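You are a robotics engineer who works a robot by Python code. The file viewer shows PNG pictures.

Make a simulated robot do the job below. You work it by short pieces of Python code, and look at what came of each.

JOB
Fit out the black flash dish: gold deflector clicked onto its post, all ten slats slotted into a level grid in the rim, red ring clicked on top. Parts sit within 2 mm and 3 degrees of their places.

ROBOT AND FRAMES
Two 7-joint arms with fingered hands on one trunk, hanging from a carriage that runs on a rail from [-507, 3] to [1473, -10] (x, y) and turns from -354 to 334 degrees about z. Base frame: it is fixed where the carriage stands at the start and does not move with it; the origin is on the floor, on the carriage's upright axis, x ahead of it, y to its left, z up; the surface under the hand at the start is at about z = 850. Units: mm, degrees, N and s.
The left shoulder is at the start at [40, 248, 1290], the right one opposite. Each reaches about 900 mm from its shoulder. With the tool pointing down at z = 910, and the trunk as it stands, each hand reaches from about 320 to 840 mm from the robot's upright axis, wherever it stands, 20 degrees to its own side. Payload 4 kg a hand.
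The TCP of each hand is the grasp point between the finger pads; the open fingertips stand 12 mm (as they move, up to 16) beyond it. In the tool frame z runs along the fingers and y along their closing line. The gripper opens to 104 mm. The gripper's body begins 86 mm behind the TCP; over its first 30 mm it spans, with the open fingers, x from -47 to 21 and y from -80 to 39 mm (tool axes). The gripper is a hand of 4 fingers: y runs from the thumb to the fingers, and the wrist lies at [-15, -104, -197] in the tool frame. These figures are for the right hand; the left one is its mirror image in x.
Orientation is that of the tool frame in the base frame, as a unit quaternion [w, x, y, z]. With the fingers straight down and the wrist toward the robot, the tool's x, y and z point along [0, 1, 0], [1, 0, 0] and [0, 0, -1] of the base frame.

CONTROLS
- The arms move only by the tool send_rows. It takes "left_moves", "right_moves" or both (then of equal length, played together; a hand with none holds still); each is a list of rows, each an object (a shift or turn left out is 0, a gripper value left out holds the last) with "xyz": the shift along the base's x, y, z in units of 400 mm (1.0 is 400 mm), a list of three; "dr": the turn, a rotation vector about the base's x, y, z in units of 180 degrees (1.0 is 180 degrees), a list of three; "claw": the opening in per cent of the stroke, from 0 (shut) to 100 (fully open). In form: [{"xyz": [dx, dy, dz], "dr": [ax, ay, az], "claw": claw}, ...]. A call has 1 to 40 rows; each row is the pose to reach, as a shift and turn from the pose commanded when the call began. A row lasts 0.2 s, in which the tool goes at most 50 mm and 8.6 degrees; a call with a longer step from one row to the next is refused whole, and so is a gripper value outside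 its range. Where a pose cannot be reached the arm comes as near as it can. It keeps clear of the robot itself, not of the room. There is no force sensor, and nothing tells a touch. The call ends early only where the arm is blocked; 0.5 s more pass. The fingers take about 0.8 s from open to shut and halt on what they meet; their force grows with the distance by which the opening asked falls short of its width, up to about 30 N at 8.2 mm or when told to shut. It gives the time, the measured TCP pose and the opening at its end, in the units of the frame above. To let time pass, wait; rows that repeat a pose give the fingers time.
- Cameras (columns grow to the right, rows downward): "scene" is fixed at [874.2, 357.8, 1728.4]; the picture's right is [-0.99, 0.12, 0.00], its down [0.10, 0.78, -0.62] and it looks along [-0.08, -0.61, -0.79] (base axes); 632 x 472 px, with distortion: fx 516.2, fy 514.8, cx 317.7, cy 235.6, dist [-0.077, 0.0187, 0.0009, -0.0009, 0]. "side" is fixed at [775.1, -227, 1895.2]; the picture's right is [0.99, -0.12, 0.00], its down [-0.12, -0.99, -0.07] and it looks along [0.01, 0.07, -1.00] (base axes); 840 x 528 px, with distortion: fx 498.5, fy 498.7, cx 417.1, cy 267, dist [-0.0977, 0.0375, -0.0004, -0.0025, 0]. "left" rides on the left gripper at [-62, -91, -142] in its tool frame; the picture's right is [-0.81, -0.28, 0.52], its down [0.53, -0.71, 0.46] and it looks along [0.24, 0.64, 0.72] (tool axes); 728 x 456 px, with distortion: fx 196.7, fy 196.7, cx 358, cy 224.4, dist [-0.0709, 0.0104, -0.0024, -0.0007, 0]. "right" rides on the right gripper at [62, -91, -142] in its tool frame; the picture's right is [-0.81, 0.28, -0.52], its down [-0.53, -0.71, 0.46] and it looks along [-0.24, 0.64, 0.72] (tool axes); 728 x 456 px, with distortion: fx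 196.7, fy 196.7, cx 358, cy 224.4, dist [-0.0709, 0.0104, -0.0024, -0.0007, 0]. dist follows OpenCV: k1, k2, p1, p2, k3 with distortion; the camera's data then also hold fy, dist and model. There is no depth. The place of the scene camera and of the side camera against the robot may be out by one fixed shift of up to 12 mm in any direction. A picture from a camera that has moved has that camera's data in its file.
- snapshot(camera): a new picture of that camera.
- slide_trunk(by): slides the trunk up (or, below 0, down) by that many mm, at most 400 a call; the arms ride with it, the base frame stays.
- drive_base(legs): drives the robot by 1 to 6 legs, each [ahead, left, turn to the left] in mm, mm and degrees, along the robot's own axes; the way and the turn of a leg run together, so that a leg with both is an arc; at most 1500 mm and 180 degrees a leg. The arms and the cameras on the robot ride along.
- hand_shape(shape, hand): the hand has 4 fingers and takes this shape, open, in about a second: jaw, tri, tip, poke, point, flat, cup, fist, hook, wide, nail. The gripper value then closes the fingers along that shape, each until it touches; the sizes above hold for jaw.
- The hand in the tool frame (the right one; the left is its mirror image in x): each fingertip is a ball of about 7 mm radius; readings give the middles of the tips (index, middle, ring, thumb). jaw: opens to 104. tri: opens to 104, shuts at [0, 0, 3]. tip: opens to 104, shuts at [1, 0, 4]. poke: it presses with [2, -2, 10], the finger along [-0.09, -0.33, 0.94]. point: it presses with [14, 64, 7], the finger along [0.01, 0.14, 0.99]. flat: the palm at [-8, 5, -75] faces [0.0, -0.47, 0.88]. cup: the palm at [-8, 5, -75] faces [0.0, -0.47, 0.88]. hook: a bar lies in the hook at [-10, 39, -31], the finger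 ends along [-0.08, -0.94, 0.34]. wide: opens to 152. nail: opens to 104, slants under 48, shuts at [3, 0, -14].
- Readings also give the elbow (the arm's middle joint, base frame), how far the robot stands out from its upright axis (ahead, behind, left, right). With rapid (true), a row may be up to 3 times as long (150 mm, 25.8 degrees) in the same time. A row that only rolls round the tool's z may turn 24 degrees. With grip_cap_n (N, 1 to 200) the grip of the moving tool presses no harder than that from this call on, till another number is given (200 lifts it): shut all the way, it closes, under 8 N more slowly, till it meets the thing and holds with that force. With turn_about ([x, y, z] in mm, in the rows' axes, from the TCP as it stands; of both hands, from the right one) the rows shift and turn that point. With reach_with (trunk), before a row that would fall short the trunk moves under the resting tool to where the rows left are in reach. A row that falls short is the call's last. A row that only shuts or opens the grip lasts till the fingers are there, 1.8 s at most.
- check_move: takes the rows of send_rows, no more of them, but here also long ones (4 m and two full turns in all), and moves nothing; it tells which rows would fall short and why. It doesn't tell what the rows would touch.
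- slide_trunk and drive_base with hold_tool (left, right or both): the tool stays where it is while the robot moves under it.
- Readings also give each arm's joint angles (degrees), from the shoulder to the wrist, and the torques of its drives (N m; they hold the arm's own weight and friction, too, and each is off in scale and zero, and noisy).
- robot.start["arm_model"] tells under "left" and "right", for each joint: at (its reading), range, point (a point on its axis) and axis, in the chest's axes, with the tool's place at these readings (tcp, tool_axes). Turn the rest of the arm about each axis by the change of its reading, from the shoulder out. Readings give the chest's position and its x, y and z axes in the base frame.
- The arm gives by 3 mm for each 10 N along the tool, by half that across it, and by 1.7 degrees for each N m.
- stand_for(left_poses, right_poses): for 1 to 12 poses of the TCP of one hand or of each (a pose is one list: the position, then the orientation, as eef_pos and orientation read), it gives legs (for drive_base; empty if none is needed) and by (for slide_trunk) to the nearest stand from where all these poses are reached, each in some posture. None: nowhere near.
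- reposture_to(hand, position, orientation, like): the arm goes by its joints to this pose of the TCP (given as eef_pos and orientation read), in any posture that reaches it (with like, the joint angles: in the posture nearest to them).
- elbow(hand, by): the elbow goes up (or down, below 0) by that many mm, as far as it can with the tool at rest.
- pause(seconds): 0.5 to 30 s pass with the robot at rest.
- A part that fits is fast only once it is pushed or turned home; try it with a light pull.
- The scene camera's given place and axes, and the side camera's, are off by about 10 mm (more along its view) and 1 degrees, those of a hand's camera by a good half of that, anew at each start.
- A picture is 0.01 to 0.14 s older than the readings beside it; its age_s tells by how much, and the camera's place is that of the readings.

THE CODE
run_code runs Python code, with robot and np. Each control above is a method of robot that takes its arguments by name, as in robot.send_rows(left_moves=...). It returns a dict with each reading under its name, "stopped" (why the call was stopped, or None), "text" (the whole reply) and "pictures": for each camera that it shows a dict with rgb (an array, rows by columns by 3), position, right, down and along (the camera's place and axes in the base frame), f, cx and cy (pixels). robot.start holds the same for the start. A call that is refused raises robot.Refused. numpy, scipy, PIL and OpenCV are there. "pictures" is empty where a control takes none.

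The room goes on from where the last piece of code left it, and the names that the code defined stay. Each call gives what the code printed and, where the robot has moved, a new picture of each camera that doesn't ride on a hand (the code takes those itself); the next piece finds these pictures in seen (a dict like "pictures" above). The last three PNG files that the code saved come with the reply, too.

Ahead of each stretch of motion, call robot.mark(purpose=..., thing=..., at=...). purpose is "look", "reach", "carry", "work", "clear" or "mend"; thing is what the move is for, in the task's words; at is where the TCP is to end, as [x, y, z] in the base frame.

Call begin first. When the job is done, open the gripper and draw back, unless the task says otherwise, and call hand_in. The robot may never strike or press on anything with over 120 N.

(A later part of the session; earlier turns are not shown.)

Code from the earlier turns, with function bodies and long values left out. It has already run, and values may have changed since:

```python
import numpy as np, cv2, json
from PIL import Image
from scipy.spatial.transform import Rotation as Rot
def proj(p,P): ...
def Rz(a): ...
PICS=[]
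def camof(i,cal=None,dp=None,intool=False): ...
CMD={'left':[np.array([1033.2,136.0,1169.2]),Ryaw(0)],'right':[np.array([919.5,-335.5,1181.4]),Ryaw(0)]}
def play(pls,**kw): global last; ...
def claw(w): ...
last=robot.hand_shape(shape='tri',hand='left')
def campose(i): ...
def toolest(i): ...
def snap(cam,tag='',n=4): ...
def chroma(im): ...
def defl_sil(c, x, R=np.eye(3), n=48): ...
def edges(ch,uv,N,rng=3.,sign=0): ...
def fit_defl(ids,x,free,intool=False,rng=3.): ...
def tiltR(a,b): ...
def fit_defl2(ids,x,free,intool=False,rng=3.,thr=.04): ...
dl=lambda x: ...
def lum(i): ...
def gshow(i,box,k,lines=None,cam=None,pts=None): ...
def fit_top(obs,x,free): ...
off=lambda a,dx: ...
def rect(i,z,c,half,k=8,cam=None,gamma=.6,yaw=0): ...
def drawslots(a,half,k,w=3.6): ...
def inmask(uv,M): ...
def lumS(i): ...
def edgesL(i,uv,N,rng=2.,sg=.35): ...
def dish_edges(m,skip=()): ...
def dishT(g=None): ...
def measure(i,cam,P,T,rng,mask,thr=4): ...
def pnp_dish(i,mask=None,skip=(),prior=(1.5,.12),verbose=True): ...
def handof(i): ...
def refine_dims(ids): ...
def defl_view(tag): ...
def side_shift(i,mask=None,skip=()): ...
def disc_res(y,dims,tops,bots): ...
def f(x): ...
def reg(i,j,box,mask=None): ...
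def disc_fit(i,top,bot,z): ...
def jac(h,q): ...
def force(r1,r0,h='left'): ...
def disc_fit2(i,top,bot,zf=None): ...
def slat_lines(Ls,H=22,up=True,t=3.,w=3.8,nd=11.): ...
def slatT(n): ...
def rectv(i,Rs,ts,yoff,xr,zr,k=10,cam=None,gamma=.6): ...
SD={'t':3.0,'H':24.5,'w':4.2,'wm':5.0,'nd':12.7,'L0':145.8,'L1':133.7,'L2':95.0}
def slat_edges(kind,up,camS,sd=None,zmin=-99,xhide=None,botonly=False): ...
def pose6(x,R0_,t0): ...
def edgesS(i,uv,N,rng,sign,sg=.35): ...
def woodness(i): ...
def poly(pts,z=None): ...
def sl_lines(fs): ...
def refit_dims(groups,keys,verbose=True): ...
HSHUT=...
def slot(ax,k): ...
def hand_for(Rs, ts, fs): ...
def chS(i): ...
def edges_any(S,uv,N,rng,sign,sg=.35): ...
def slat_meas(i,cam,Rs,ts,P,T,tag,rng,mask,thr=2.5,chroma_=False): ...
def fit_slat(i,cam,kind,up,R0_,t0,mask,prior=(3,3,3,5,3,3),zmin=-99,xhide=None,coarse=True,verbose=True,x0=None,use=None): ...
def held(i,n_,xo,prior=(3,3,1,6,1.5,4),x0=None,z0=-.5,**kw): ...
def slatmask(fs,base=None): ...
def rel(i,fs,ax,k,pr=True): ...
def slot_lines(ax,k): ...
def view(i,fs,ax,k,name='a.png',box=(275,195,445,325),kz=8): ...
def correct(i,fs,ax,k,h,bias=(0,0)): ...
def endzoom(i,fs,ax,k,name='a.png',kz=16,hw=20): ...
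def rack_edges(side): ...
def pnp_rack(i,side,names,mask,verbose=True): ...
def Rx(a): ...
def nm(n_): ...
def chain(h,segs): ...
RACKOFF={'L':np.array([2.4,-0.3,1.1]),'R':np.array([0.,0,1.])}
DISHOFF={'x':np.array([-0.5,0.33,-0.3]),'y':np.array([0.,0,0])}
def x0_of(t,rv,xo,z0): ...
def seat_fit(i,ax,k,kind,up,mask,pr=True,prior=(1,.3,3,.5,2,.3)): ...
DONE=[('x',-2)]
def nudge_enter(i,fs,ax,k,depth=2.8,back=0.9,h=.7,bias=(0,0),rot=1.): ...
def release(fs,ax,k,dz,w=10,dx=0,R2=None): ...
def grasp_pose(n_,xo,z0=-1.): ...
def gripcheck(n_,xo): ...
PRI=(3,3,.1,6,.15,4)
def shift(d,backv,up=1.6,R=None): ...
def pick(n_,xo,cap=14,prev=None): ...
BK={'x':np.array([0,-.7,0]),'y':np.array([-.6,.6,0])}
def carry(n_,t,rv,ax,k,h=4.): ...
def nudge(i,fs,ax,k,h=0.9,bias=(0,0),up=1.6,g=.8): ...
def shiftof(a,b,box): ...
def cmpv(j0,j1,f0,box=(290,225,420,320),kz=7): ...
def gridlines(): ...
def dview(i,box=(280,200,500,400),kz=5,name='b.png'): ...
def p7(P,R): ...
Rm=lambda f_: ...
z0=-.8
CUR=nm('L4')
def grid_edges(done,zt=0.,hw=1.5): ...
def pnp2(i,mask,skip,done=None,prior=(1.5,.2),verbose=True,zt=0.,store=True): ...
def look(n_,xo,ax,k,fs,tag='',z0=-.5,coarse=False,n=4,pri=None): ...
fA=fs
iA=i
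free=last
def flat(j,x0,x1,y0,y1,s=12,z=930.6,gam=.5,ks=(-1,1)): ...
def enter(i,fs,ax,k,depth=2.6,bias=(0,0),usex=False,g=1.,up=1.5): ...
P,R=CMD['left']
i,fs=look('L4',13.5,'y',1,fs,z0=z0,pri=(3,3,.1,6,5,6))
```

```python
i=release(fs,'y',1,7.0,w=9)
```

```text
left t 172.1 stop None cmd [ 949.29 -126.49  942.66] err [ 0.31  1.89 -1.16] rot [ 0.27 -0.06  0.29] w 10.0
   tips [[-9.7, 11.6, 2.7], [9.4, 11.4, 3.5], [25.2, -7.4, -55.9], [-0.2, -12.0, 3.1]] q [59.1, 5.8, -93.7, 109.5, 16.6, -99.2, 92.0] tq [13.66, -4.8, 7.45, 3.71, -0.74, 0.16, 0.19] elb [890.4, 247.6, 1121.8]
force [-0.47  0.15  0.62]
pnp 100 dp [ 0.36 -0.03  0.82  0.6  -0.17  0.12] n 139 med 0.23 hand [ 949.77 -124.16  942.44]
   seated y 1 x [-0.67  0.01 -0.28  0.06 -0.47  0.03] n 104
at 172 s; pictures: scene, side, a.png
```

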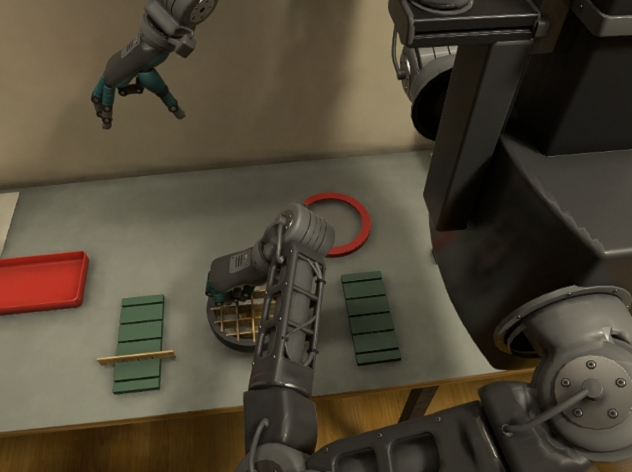

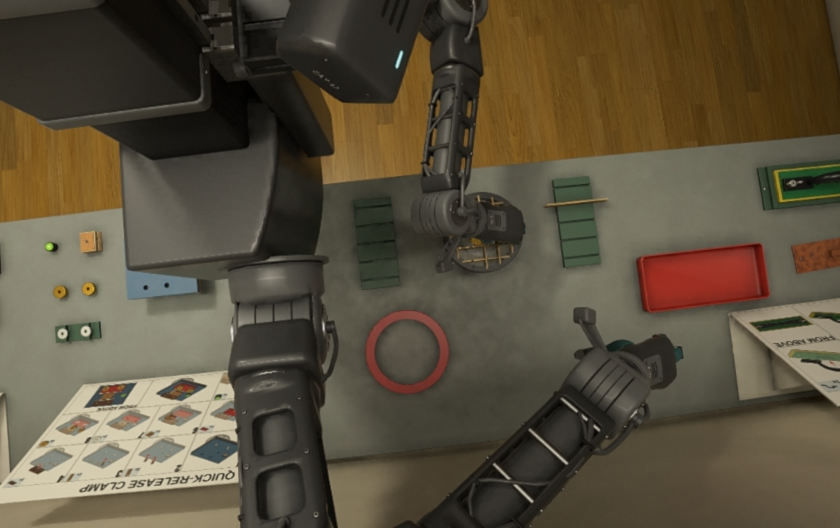

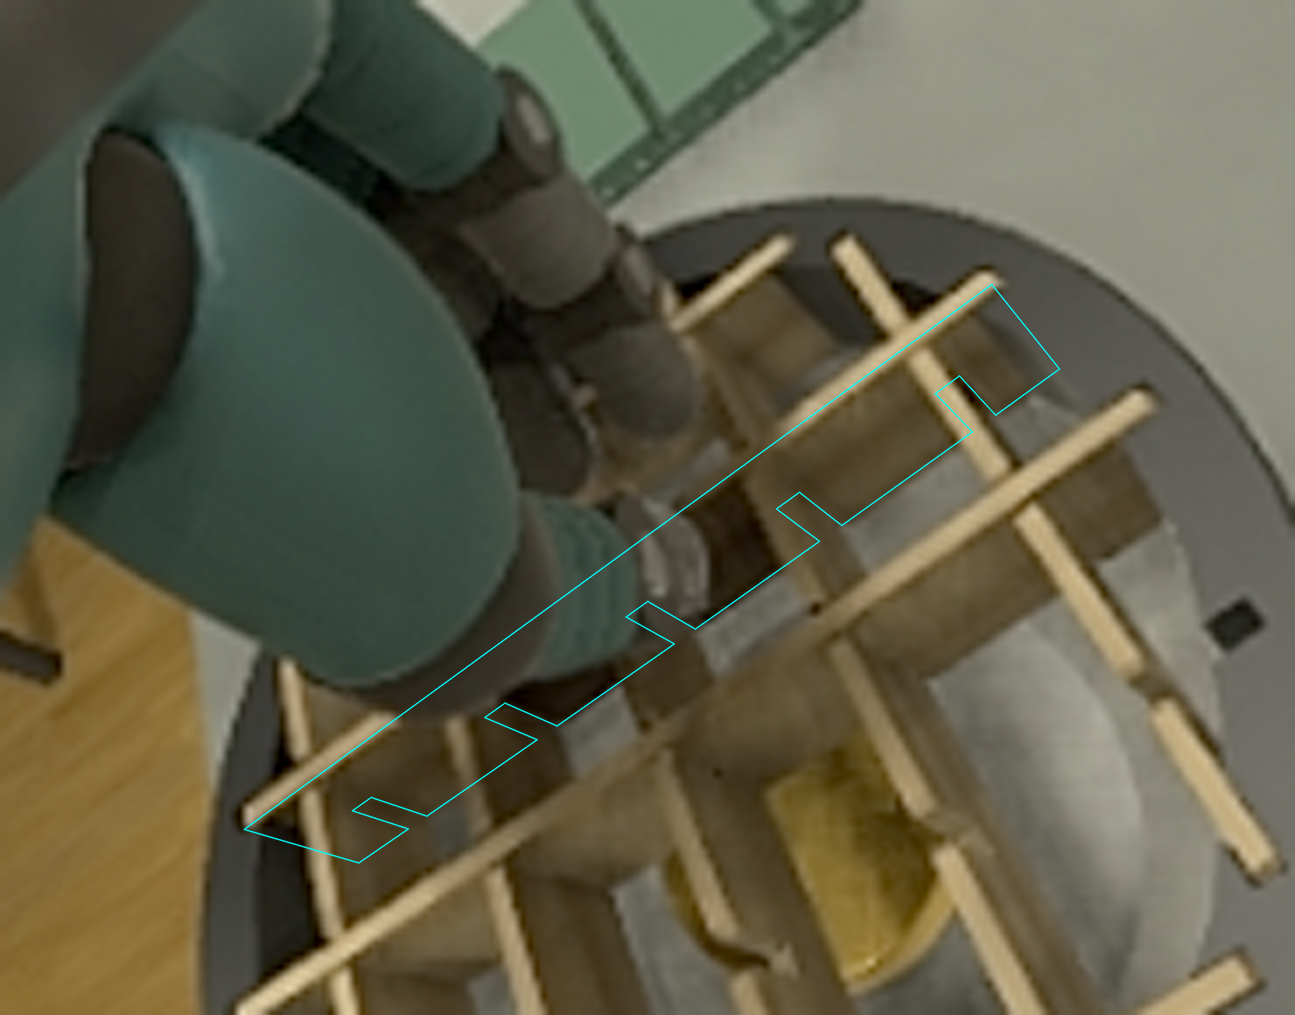

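```python
RACKOFF['L']=np.array([0.3,-0.9,1.0])
pick('L2',13.5)
i,fw,t,rv=gripcheck('L2',13.5)
# hand height from the dish, which is in view
j=i;dp0=PICS[j]['dp'].copy();Ph0=handof(j)[0].copy()
pnp_dish(j,mask=HSHUT,skip=DONE,verbose=True);pnp2(j,HSHUT,DONE,zt=-.4);print('hand by dish - assumed',handof(j)[0]-Ph0)
```

```text
left t 176.8 stop None cmd [1122.92  -64.8   879.91] err [ 0.88  1.   -2.41] rot [ 0.31 -0.37  0.38] w 0.0
   tips [[-8.5, 6.6, 4.4], [7.9, 5.8, 4.7], [25.2, -7.4, -55.9], [-0.3, -7.8, 2.9]] q [65.8, 16.1, -88.7, 63.5, 111.5, -46.0, -63.3] tq [18.84, -1.73, 7.56, 1.85, 0.56, 0.42, 0.16] elb [899.1, 303.3, 1160.9]
neighbours []
slat [-0.15  1.95  1.   -4.61  0.03  0.76] sd [0.1  0.29 0.33 0.35 0.19 0.16] n/med {0: (41, 0.21), 1: (50, 0.12), 2: (12, 0.13), 3: (18, 0.08), 4: (6, 0.2)}
in tool [13.33 -1.28 -2.18] [3.18 0.33 1.95]
pnp 101 dp [-2.03 -0.92  0.85  0.26 -0.2   0.  ] n 101 med 0.1 hand [1121.05  -65.39  879.43]
pnp2 101 dp [-1.99 -2.43 -0.58  0.34  0.08 -0.29] was [-2.03 -0.92  0.85  0.26 -0.2   0.  ] n 103 265 med 0.44 0.27 hand [1121.09  -66.89  878.  ] sd [0.21 0.28 0.22 0.05 0.06 0.1 ]
hand by dish - assumed [-1.53 -2.99 -0.91]
at 177 s; pictures: scene, side, a.png
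```

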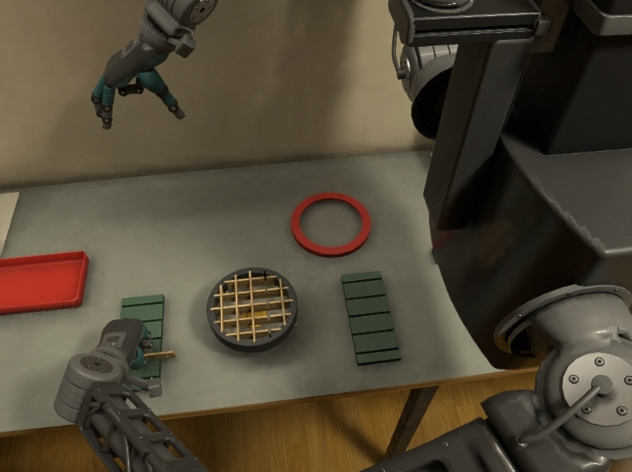

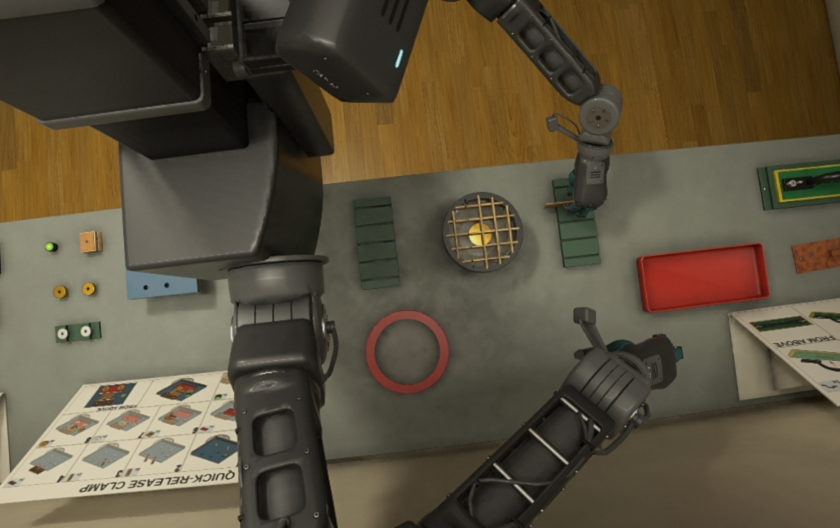

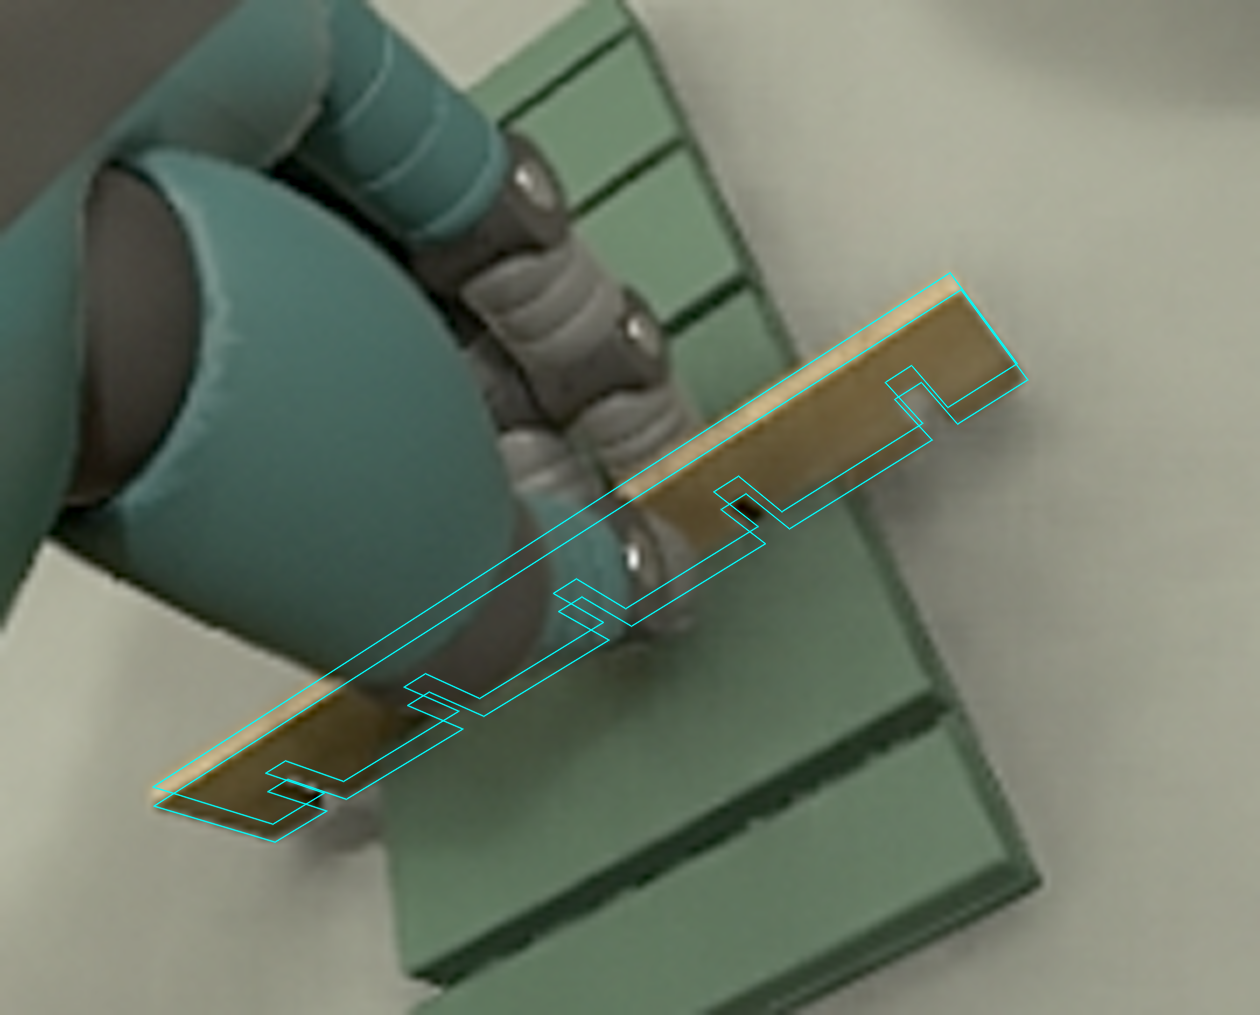

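```python
DISHOFF['y']=np.array([0.4,1.4,-.3]);z0=-1.1;CUR=nm('L2');t=np.array([13.5,-1.2,-1.1]);rv=np.array([5.8,0.5,3.6])
carry('L2',t,rv,'y',-1,h=4)
i,fs=look('L2',13.5,'y',-1,dict(x=x0_of(t,rv,13.5,z0)),z0=z0,coarse=True,pri=(3,3,.1,6,.6,6));fA=fs;iA=i
view(i,fs,'y',-1)
```

```text
left t 181.2 stop None cmd [ 894.63 -125.74  958.28] err [-0.13  1.14 -2.08] rot [0.35 0.36 0.  ] w 0.0
   tips [[-9.3, 6.1, 4.2], [6.7, 4.8, 4.1], [25.2, -4.2, -65.4], [-0.4, -7.4, 3.1]] q [64.6, 2.2, -100.0, 115.8, 22.0, -106.3, 104.7] tq [12.4, -4.03, 7.49, 2.91, -0.78, 0.06, 0.19] elb [900.7, 225.7, 1148.0]
slat [-0.55 -2.91 -0.05 14.74  1.01  3.75] sd [0.12 0.11 0.11 0.31 0.25 0.2 ] n/med {0: (38, 0.38), 1: (25, 0.21), 2: (45, 0.15), 3: (15, 0.14), 4: (3, 0.51)}
   in tool: top centre [12.95  2.61 -1.05] rot(slat axes) [14.74  1.01  3.75]
pnp2 102 dp [ 1.04  0.5  -0.27  0.11 -0.2  -0.35] was [ 1.53 -0.03 -0.52  0.46 -0.18 -0.  ] n 94 134 med 0.24 0.13 hand [ 894.25 -123.56  956.88] sd [0.09 0.09 0.17 0.12 0.12 0.07]
   vs slot: bottom ends [[-0.04, 0.75, 3.59], [-0.04, 0.92, 3.57]] rot [9.02 0.02 0.07] hand-cmd [-0.38  2.18 -1.4 ]
at 181 s; pictures: scene, side, a.png
```

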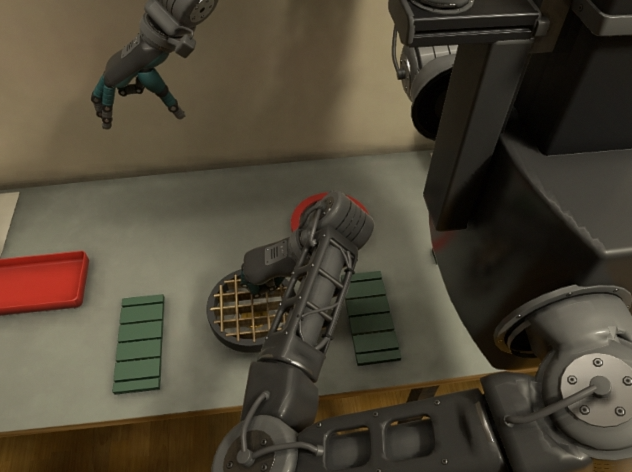

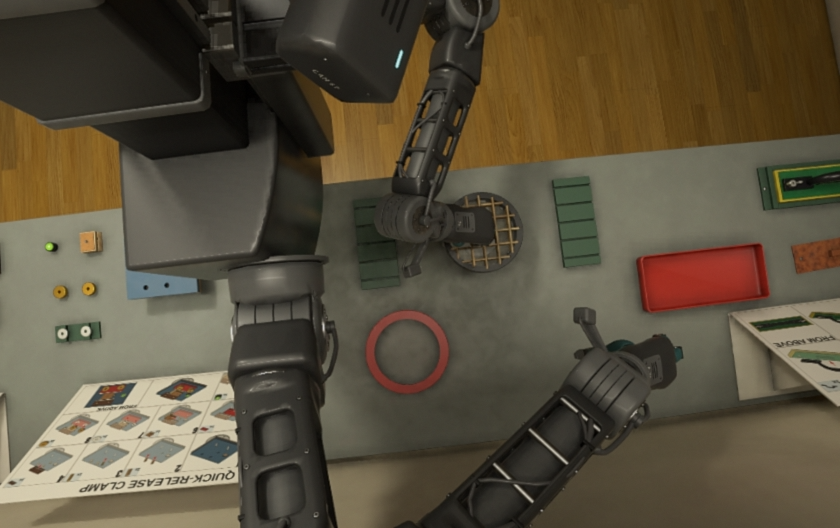

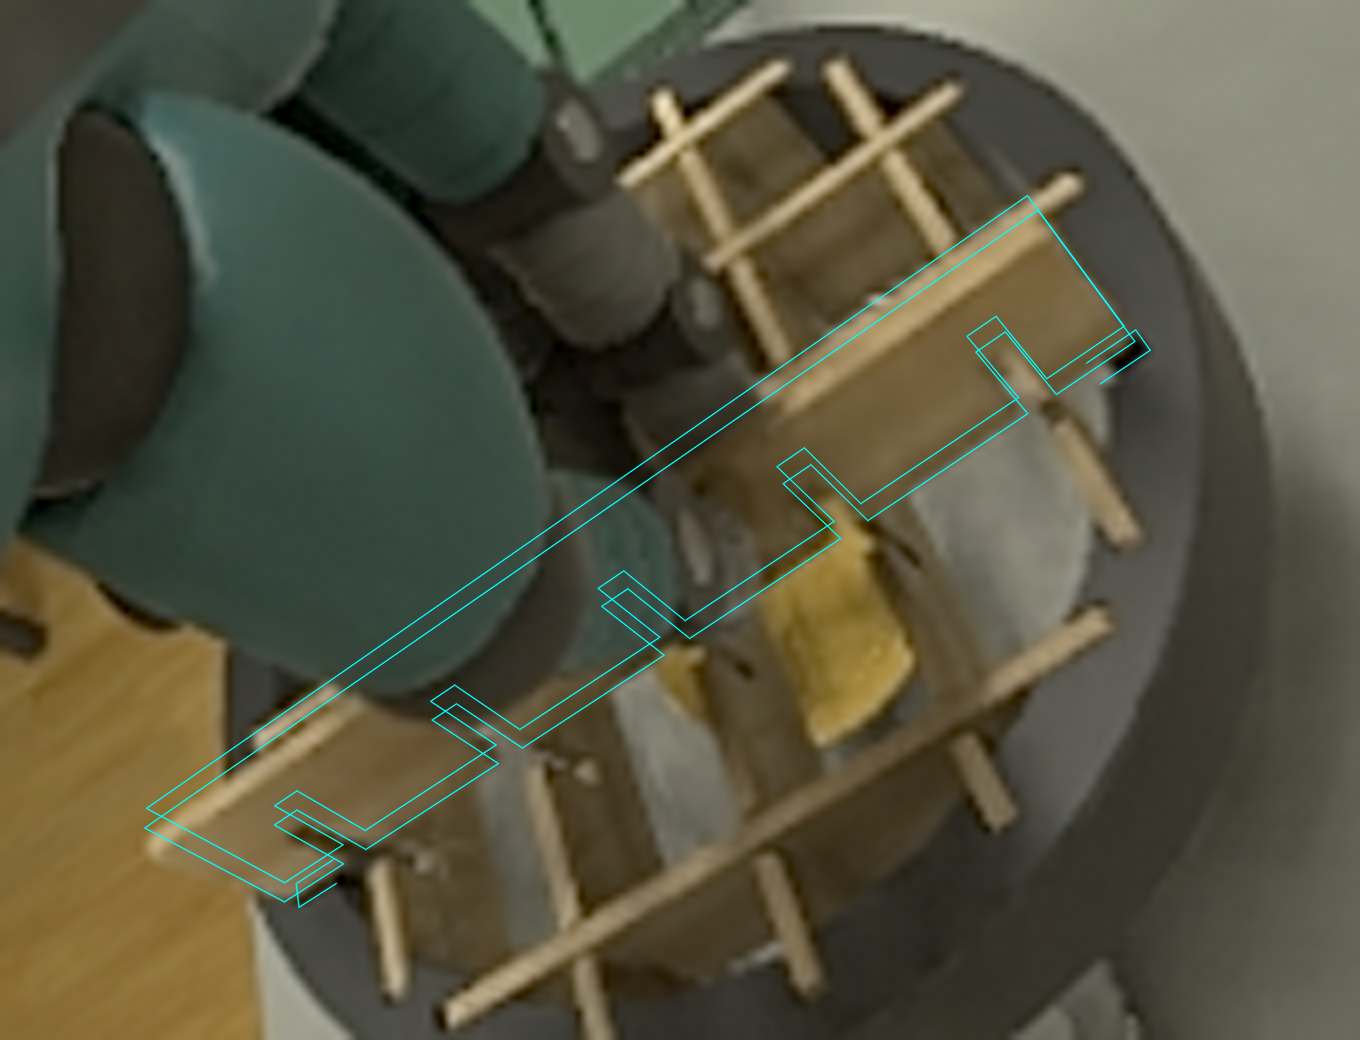

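```python
for y0,r0 in((.3,6.8),(.8,6.)):
    fs=held(102,'L2',13.5,prior=(3,3,.1,6,.6,6),x0=[-.5,y0,0,r0,.6,3.7],z0=z0,coarse=False)
f2=held(102,'L2',13.5,prior=(3,3,.1,6,.6,6),x0=fs['x'],z0=z0,coarse=False,use=[1,2,3,4]);rel(102,f2,'y',-1)
f3=held(102,'L2',13.5,prior=(3,3,3,6,5,6),x0=fs['x'],z0=z0,coarse=False)
pnp2(102,slatmask(fs),DONE+[('y',-1)],zt=-.4);rel(102,fs,'y',-1);fA=fs
view(102,fs,'y',-1);endzoom(102,fs,'y',-1,name='b.png')
```

```text
slat [-0.8   0.65  0.01  5.    0.56  4.19] sd [0.12 0.08 0.1  0.21 0.22 0.16] n/med {0: (42, 0.21), 1: (46, 0.09), 2: (45, 0.08), 3: (16, 0.27), 4: (6, 0.11)}
   in tool: top centre [12.7  -0.95 -1.11] rot(slat axes) [5.   0.56 4.19]
slat [-0.8   0.65  0.01  5.    0.56  4.19] sd [0.12 0.08 0.1  0.21 0.22 0.16] n/med {0: (42, 0.21), 1: (46, 0.09), 2: (45, 0.08), 3: (16, 0.27), 4: (6, 0.12)}
   in tool: top centre [12.7  -0.95 -1.11] rot(slat axes) [5.   0.56 4.19]
slat [-0.78  0.59  0.02  5.17  0.62  4.18] sd [0.12 0.09 0.1  0.22 0.23 0.17] n/med {1: (45, 0.07), 2: (45, 0.08), 3: (16, 0.28), 4: (6, 0.13)}
   in tool: top centre [12.72 -0.89 -1.12] rot(slat axes) [5.17 0.62 4.18]
   vs slot: bottom ends [[-0.0, -0.26, 2.93], [-0.01, 0.77, 3.05]] rot [-0.56 -0.05  0.44] hand-cmd [-0.38  2.18 -1.4 ]
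slat [-0.76  1.3   0.96  4.69  1.29  3.67] sd [0.11 0.48 0.7  0.31 0.52 0.37] n/med {0: (43, 0.23), 1: (46, 0.09), 2: (45, 0.08), 3: (16, 0.24), 4: (6, 0.1)}
   in tool: top centre [12.74 -1.6  -2.06] rot(slat axes) [4.69 1.29 3.67]
pnp2 102 dp [ 1.    0.5  -0.23  0.1  -0.19 -0.34] was [ 1.04  0.5  -0.27  0.11 -0.2  -0.35] n 95 137 med 0.22 0.12 hand [ 894.21 -123.55  956.92] sd [0.09 0.09 0.17 0.11 0.12 0.07]
   vs slot: bottom ends [[0.0, -0.25, 2.91], [-0.0, 0.82, 3.09]] rot [-0.72 -0.08  0.46] hand-cmd [-0.41  2.19 -1.37]
at 181 s; pictures: a.png, b.png
```

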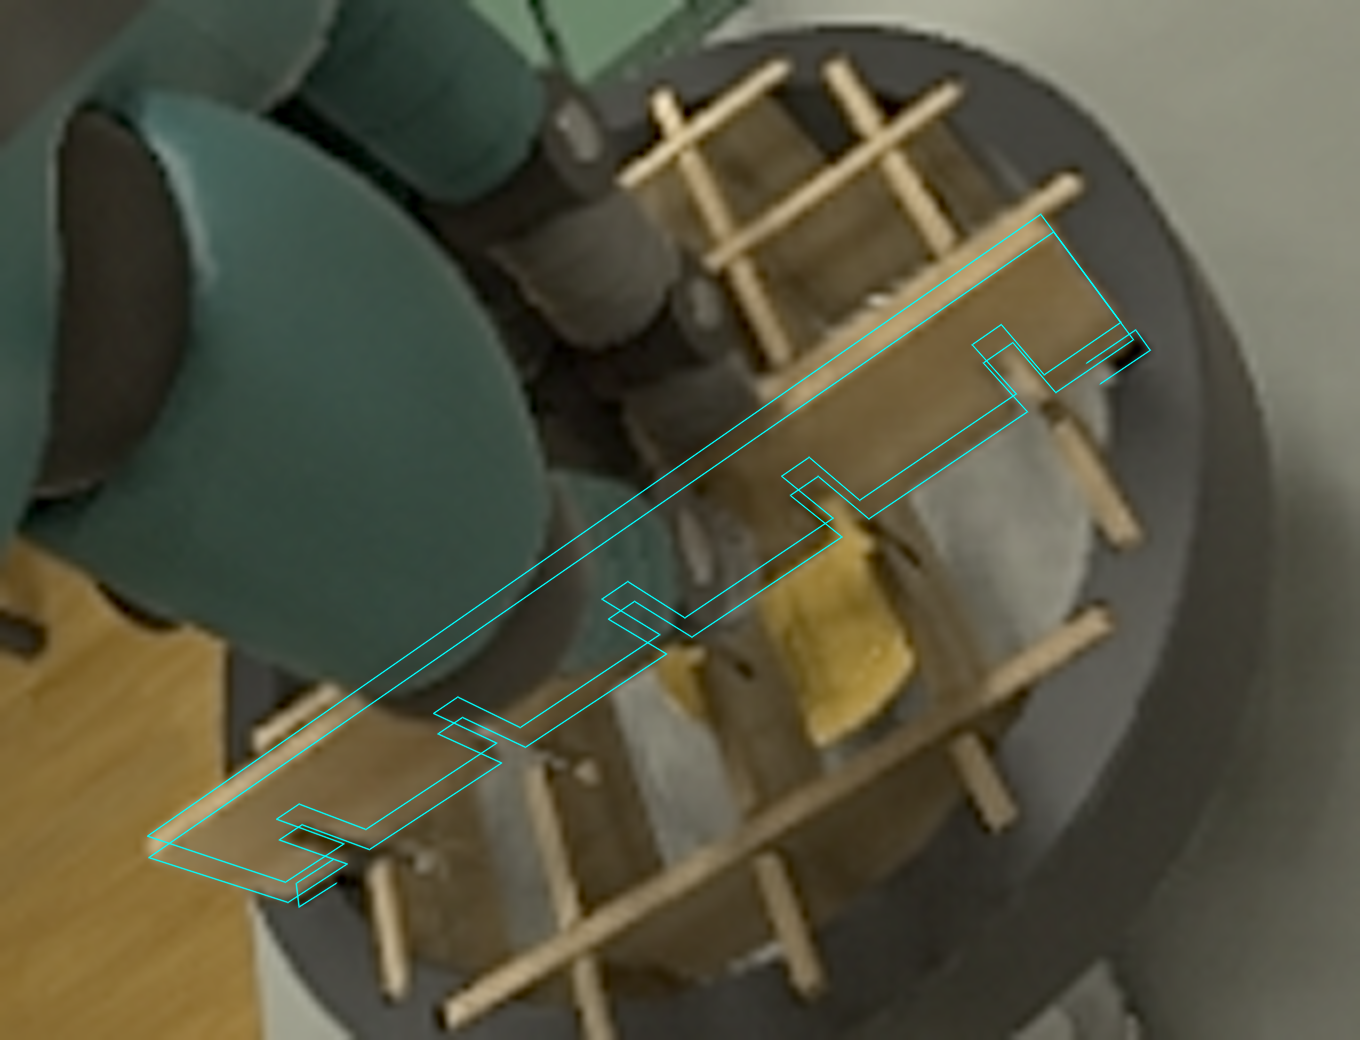

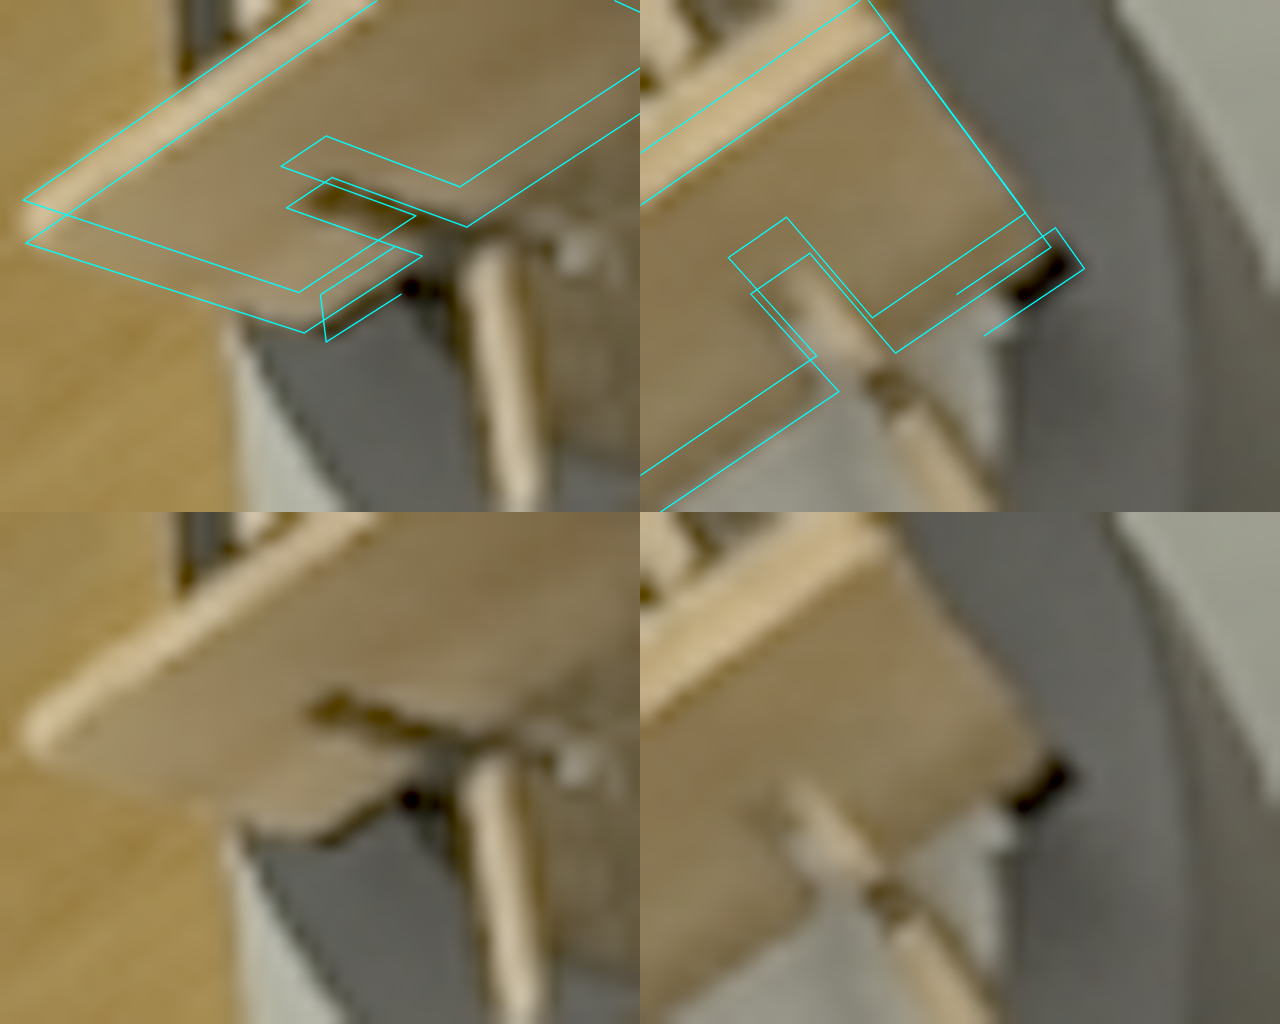

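```python
free=last;iA=102
enter(102,fs,'y',-1,g=.35,depth=1.6,bias=(0,.2),up=0)
i,fs=look('L2',13.5,'y',-1,fs,z0=z0,pri=(3,3,.1,6,5,6))
cmpv(iA,i,fA,(280,210,440,330),6);endzoom(i,fs,'y',-1)
```

```text
enter shift [ 0.05 -0.    0.  ] yaw -0.16114709686406362
left t 182.5 stop None cmd [ 894.68 -125.74  953.68] err [ 1.22  0.74 -0.08] rot [0.35 0.36 0.16] w 0.0
   tips [[-7.9, 7.1, 3.4], [11.2, 4.3, 3.1], [25.2, -4.2, -65.4], [-0.4, -7.4, 3.1]] q [64.4, 2.2, -100.3, 115.4, 21.7, -105.8, 104.7] tq [11.94, -3.75, 6.91, 2.86, -0.7, 0.07, 0.19] elb [899.3, 225.1, 1145.1]
force [ 0.04  0.02 -1.1 ]
slat [ 0.28  0.94 -0.01  4.65  0.93  6.68] sd [0.13 0.09 0.1  0.22 0.29 0.22] n/med {0: (43, 0.23), 1: (45, 0.08), 2: (44, 0.09), 3: (16, 0.32), 4: (6, 0.33)}
   in tool: top centre [13.78 -1.24 -1.09] rot(slat axes) [4.65 0.93 6.68]
pnp2 103 dp [ 0.11  1.6   0.25 -0.   -0.15 -0.26] was [ 0.59  1.21 -0.16  0.34 -0.27  0.  ] n 93 136 med 0.22 0.09 hand [ 895.21 -123.89  953.78] sd [0.09 0.08 0.16 0.09 0.11 0.07]
   vs slot: bottom ends [[0.56, -3.97, 0.58], [0.38, 2.77, -1.01]] rot [-0.93  0.66  2.89] hand-cmd [0.53 1.86 0.1 ]
at 183 s; pictures: scene, side, b.png, a.png
```

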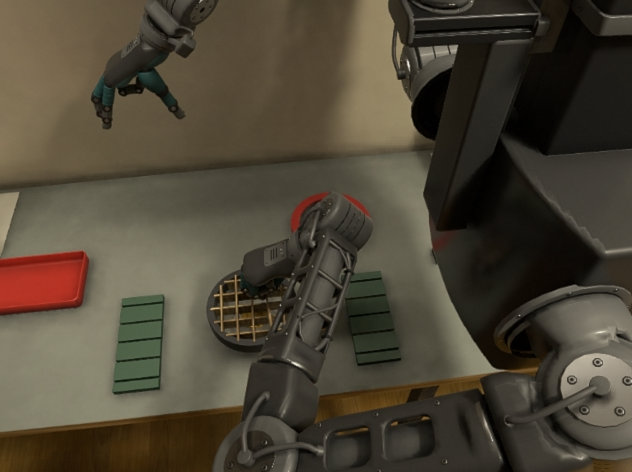

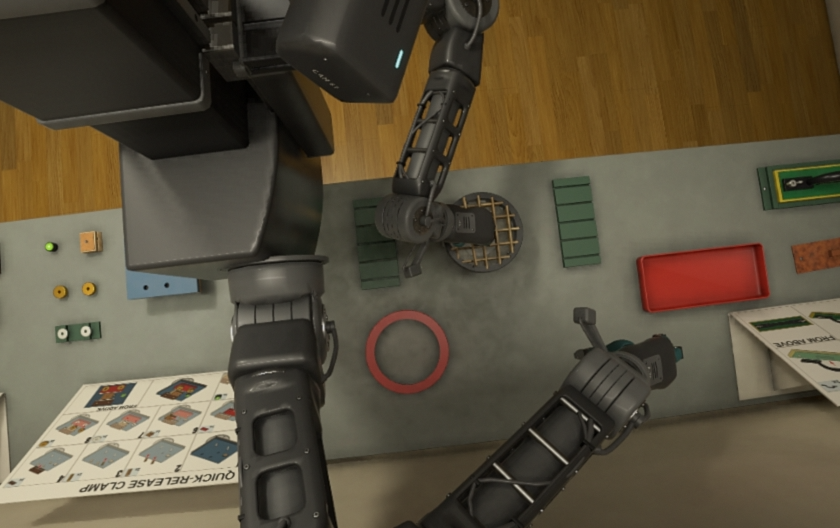

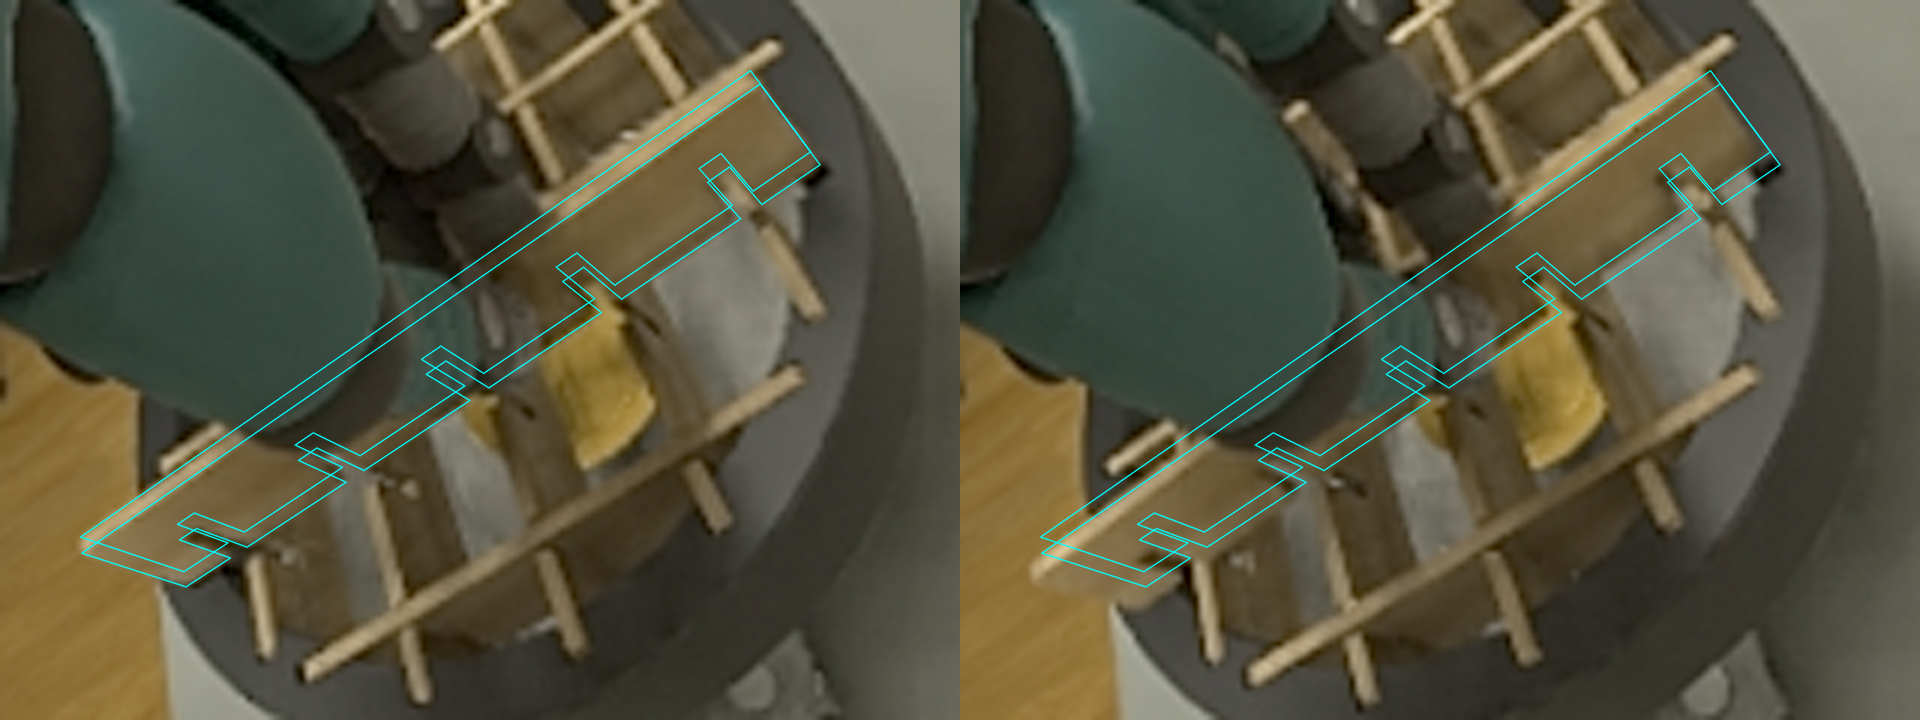

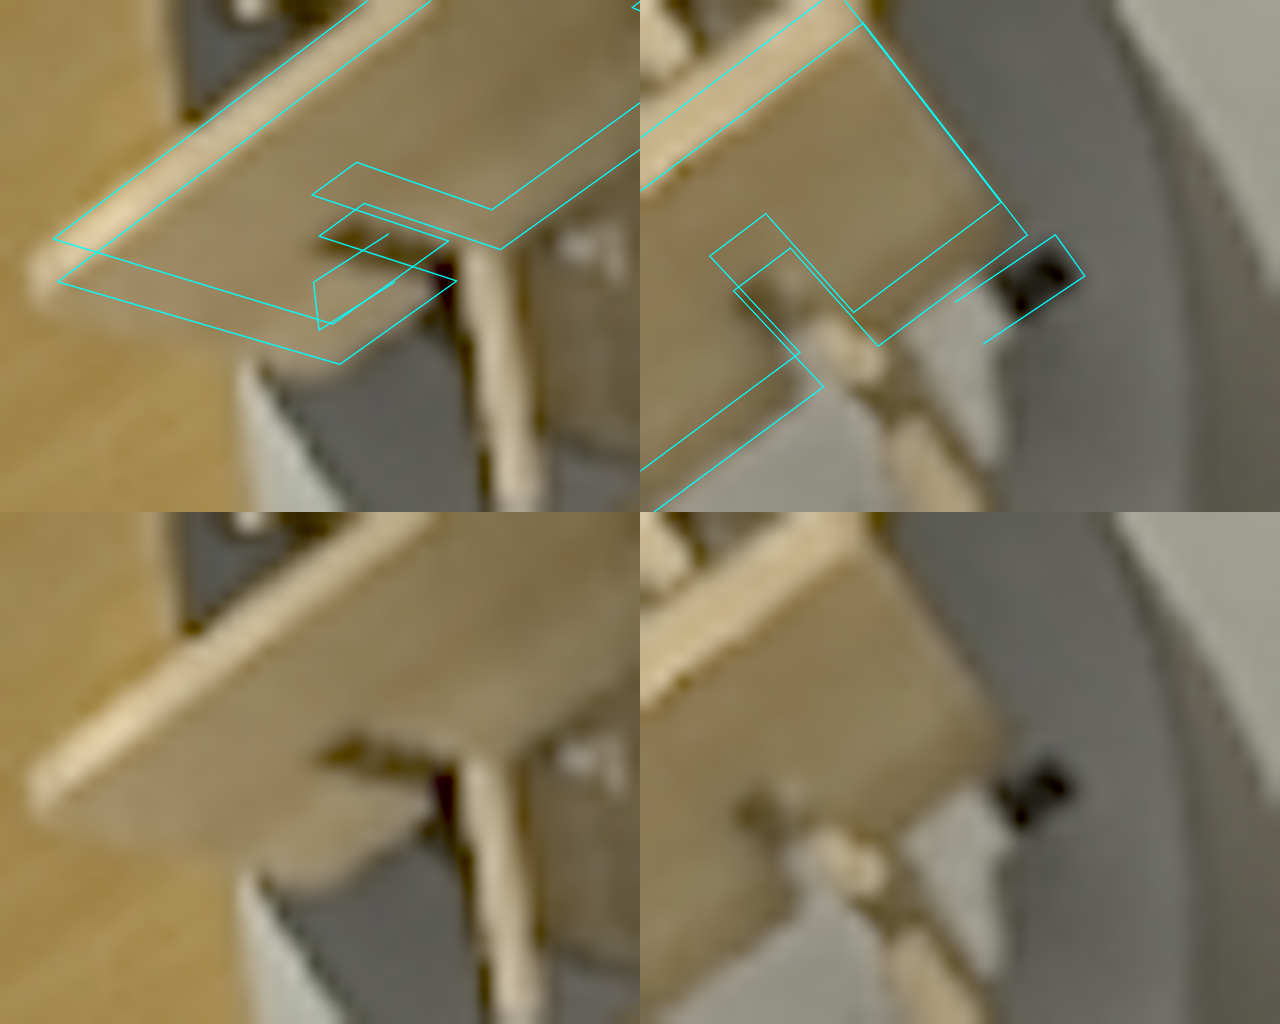

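```python
for x0 in([2.3,1.,0,4.6,.8,6.7],[3,1.3,0,4.6,.8,6.7]):
    fs=held(103,'L2',13.5,prior=(5,3,.1,6,2,9),x0=x0,z0=z0,coarse=False)
pnp2(103,slatmask(fs),DONE+[('y',-1)],zt=-.4);rel(103,fs,'y',-1)
j=snap('left','',n=4);print(shiftof(103,j,(290,300,320,325)))
view(103,fs,'y',-1)
Image.fromarray(flat(103,870,930,-185,-36,s=8)).save('b.png')
```

```text
slat [-0.    0.98  0.04  4.69 -1.23  8.27] sd [0.13 0.09 0.11 0.22 0.25 0.19] n/med {0: (44, 0.18), 1: (46, 0.06), 2: (47, 0.13), 3: (18, 0.25), 4: (6, 0.05)}
   in tool: top centre [13.5  -1.28 -1.14] rot(slat axes) [ 4.69 -1.23  8.27]
slat [-0.    0.98  0.04  4.69 -1.23  8.27] sd [0.13 0.09 0.11 0.22 0.25 0.19] n/med {0: (44, 0.18), 1: (46, 0.06), 2: (47, 0.13), 3: (18, 0.25), 4: (6, 0.05)}
   in tool: top centre [13.5  -1.28 -1.14] rot(slat axes) [ 4.69 -1.23  8.27]
pnp2 103 dp [ 0.09  1.6   0.25 -0.02 -0.15 -0.26] was [ 0.11  1.6   0.25 -0.   -0.15 -0.26] n 90 137 med 0.22 0.09 hand [ 895.19 -123.88  953.78] sd [0.09 0.08 0.16 0.09 0.11 0.07]
   vs slot: bottom ends [[1.32, -5.87, -1.76], [0.85, 4.86, 1.43]] rot [-0.96 -1.41  4.59] hand-cmd [0.51 1.86 0.11]
(array([-0., -0.]), np.float64(1.0))
at 183 s; pictures: a.png, b.png
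```

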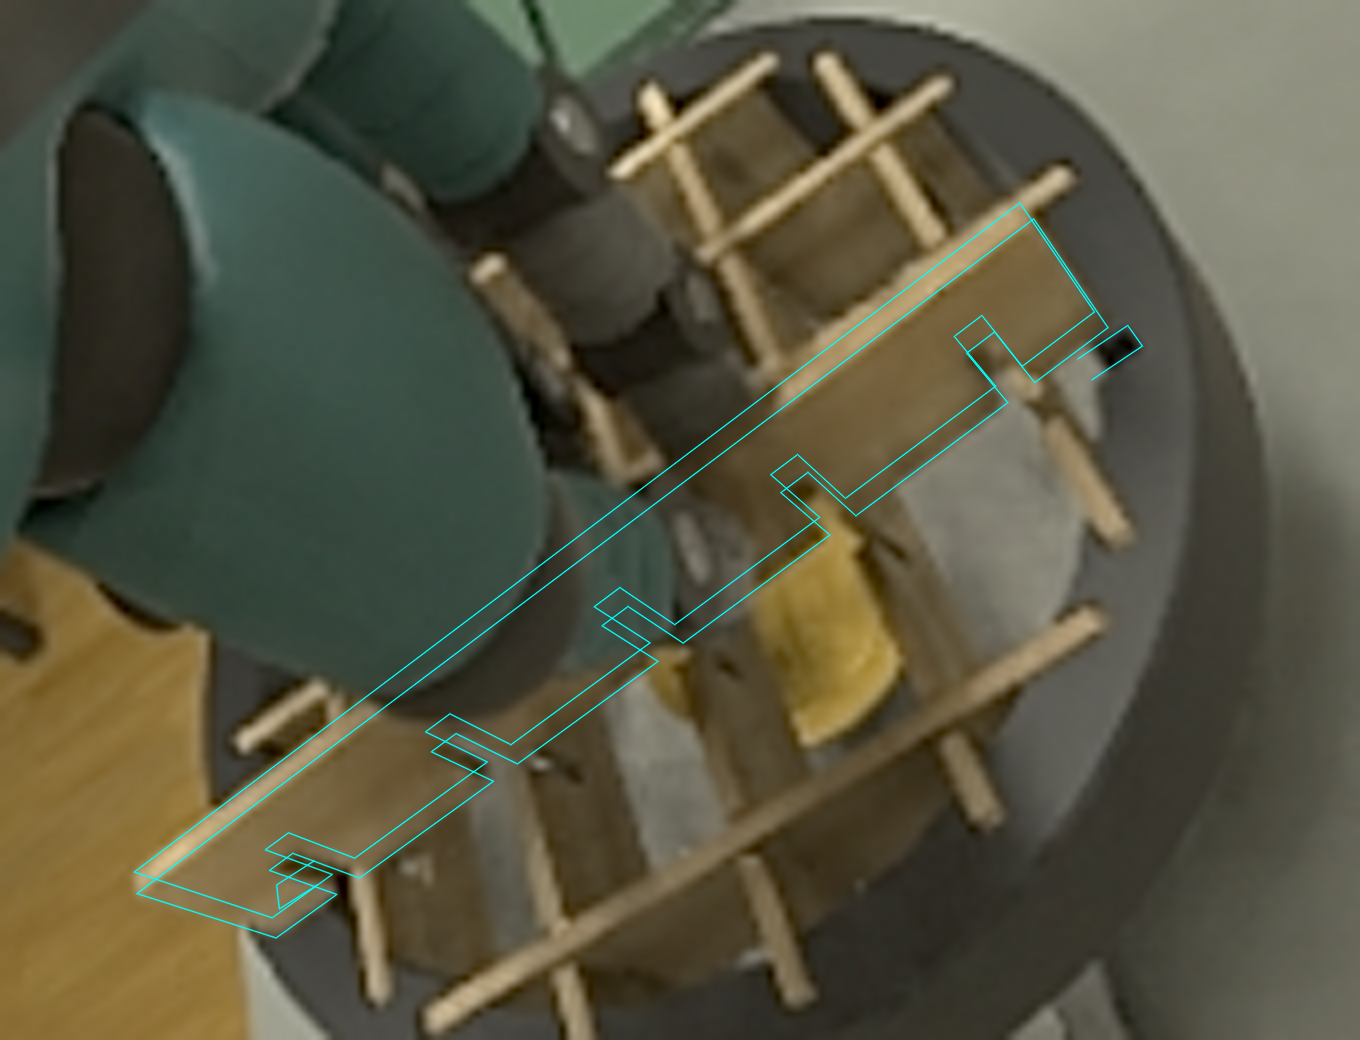

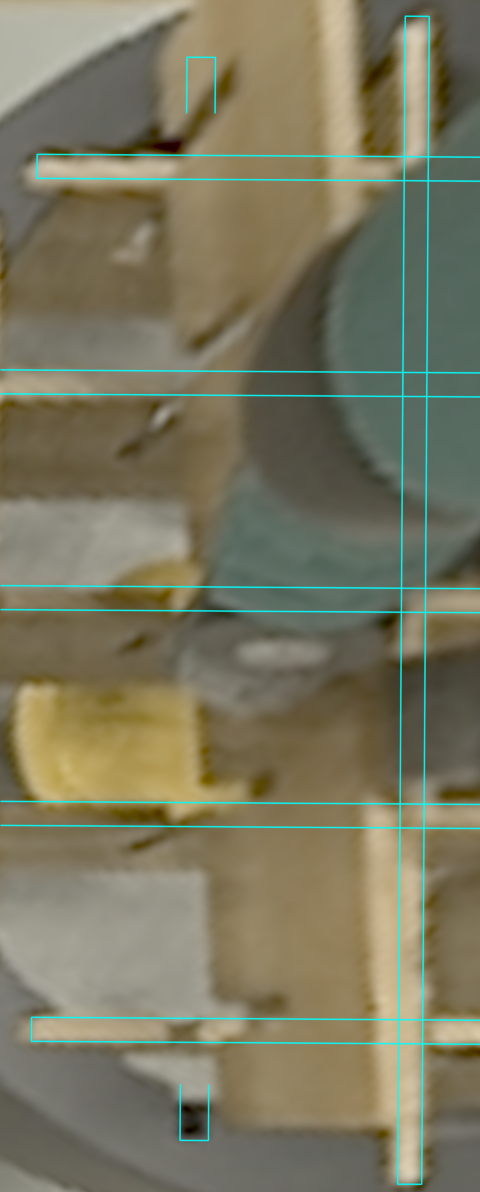

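```python
robot.mark(purpose='mend',thing=CUR,at=[895.,-126.,957.])
fs_=held(103,'L2',13.5,prior=(5,3,.1,6,.1,9),x0=[0,1.,0,4.6,-.3,7.7],z0=z0,coarse=False);rel(103,fs_,'y',-1)
fm=dict(fs);x_=fs['x'].copy();x_[4]=-.3;x_[5]=7.7;x_[0]=0.3;fm['R'],fm['t']=pose6(x_,fs['R0'],fs['t0']);fm['x']=x_;rel(103,fm,'y',-1)
P,R=correct(103,fm,'y',-1,2.6);P0,R0_=CMD['left'];print(P-P0,np.degrees(Rot.from_matrix(R@R0_.T).as_rotvec()))
play({'left':[(P0+[0,0,3.2],R0_,None),(P+BK['y']*.6+[0,0,1.6],R,None),(P+[0,0,1.2],R,None),(P,R,None)]});free=last
i,fs=look('L2',13.5,'y',-1,fm,z0=z0,pri=(3,3,.1,6,2,9));fA=fs;iA=i
view(i,fs,'y',-1);endzoom(i,fs,'y',-1,name='b.png')
```

```text
slat [ 0.29  1.14  0.26  4.55 -0.17  7.5 ] sd [0.13 0.23 0.32 0.24 0.23 0.17] n/med {0: (43, 0.21), 1: (45, 0.07), 2: (46, 0.08), 3: (18, 0.26), 4: (6, 0.47)}
   in tool: top centre [13.79 -1.44 -1.36] rot(slat axes) [ 4.55 -0.17  7.5 ]
   vs slot: bottom ends [[1.09, -4.8, -0.37], [0.8, 4.0, 0.44]] rot [-1.06 -0.38  3.77] hand-cmd [0.51 1.86 0.11]
   vs slot: bottom ends [[1.16, -5.17, -0.72], [0.84, 4.11, 0.38]] rot [-0.93 -0.5   3.98] hand-cmd [0.51 1.86 0.11]
[-1.12 -0.77  2.9 ] [-0.5   0.93 -3.98]
left t 183.7 stop None cmd [ 893.55 -126.51  956.57] err [-0.55  0.71 -0.87] rot [0.44 0.25 0.22] w 0.0
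   tips [[-7.9, 7.1, 3.4], [11.2, 4.3, 3.1], [25.2, -4.2, -65.4], [-0.4, -7.4, 3.1]] q [65.8, 3.6, -100.5, 116.9, 22.8, -102.4, 102.7] tq [12.27, -4.15, 7.6, 2.94, -0.76, 0.05, 0.16] elb [903.2, 232.6, 1155.2]
slat [-0.06  1.49  0.05  3.45 -2.39  8.35] sd [0.16 0.1  0.12 0.22 0.3  0.22] n/med {0: (45, 0.12), 1: (46, 0.05), 2: (44, 0.17), 3: (16, 0.29), 4: (6, 0.32)}
   in tool: top centre [13.44 -1.79 -1.15] rot(slat axes) [ 3.45 -2.39  8.35]
pnp2 105 dp [-0.14  0.96 -0.2  -0.02 -0.19 -0.27] was [ 0.28  0.56 -0.59  0.22 -0.27  0.  ] n 89 120 med 0.21 0.12 hand [ 893.94 -124.93  956.04] sd [0.09 0.08 0.17 0.1  0.12 0.07]
   vs slot: bottom ends [[0.4, -0.85, -0.48], [0.3, 0.86, 4.48]] rot [-1.58 -2.13  0.7 ] hand-cmd [ 0.38  1.58 -0.53]
at 184 s; pictures: scene, side, a.png, b.png
```

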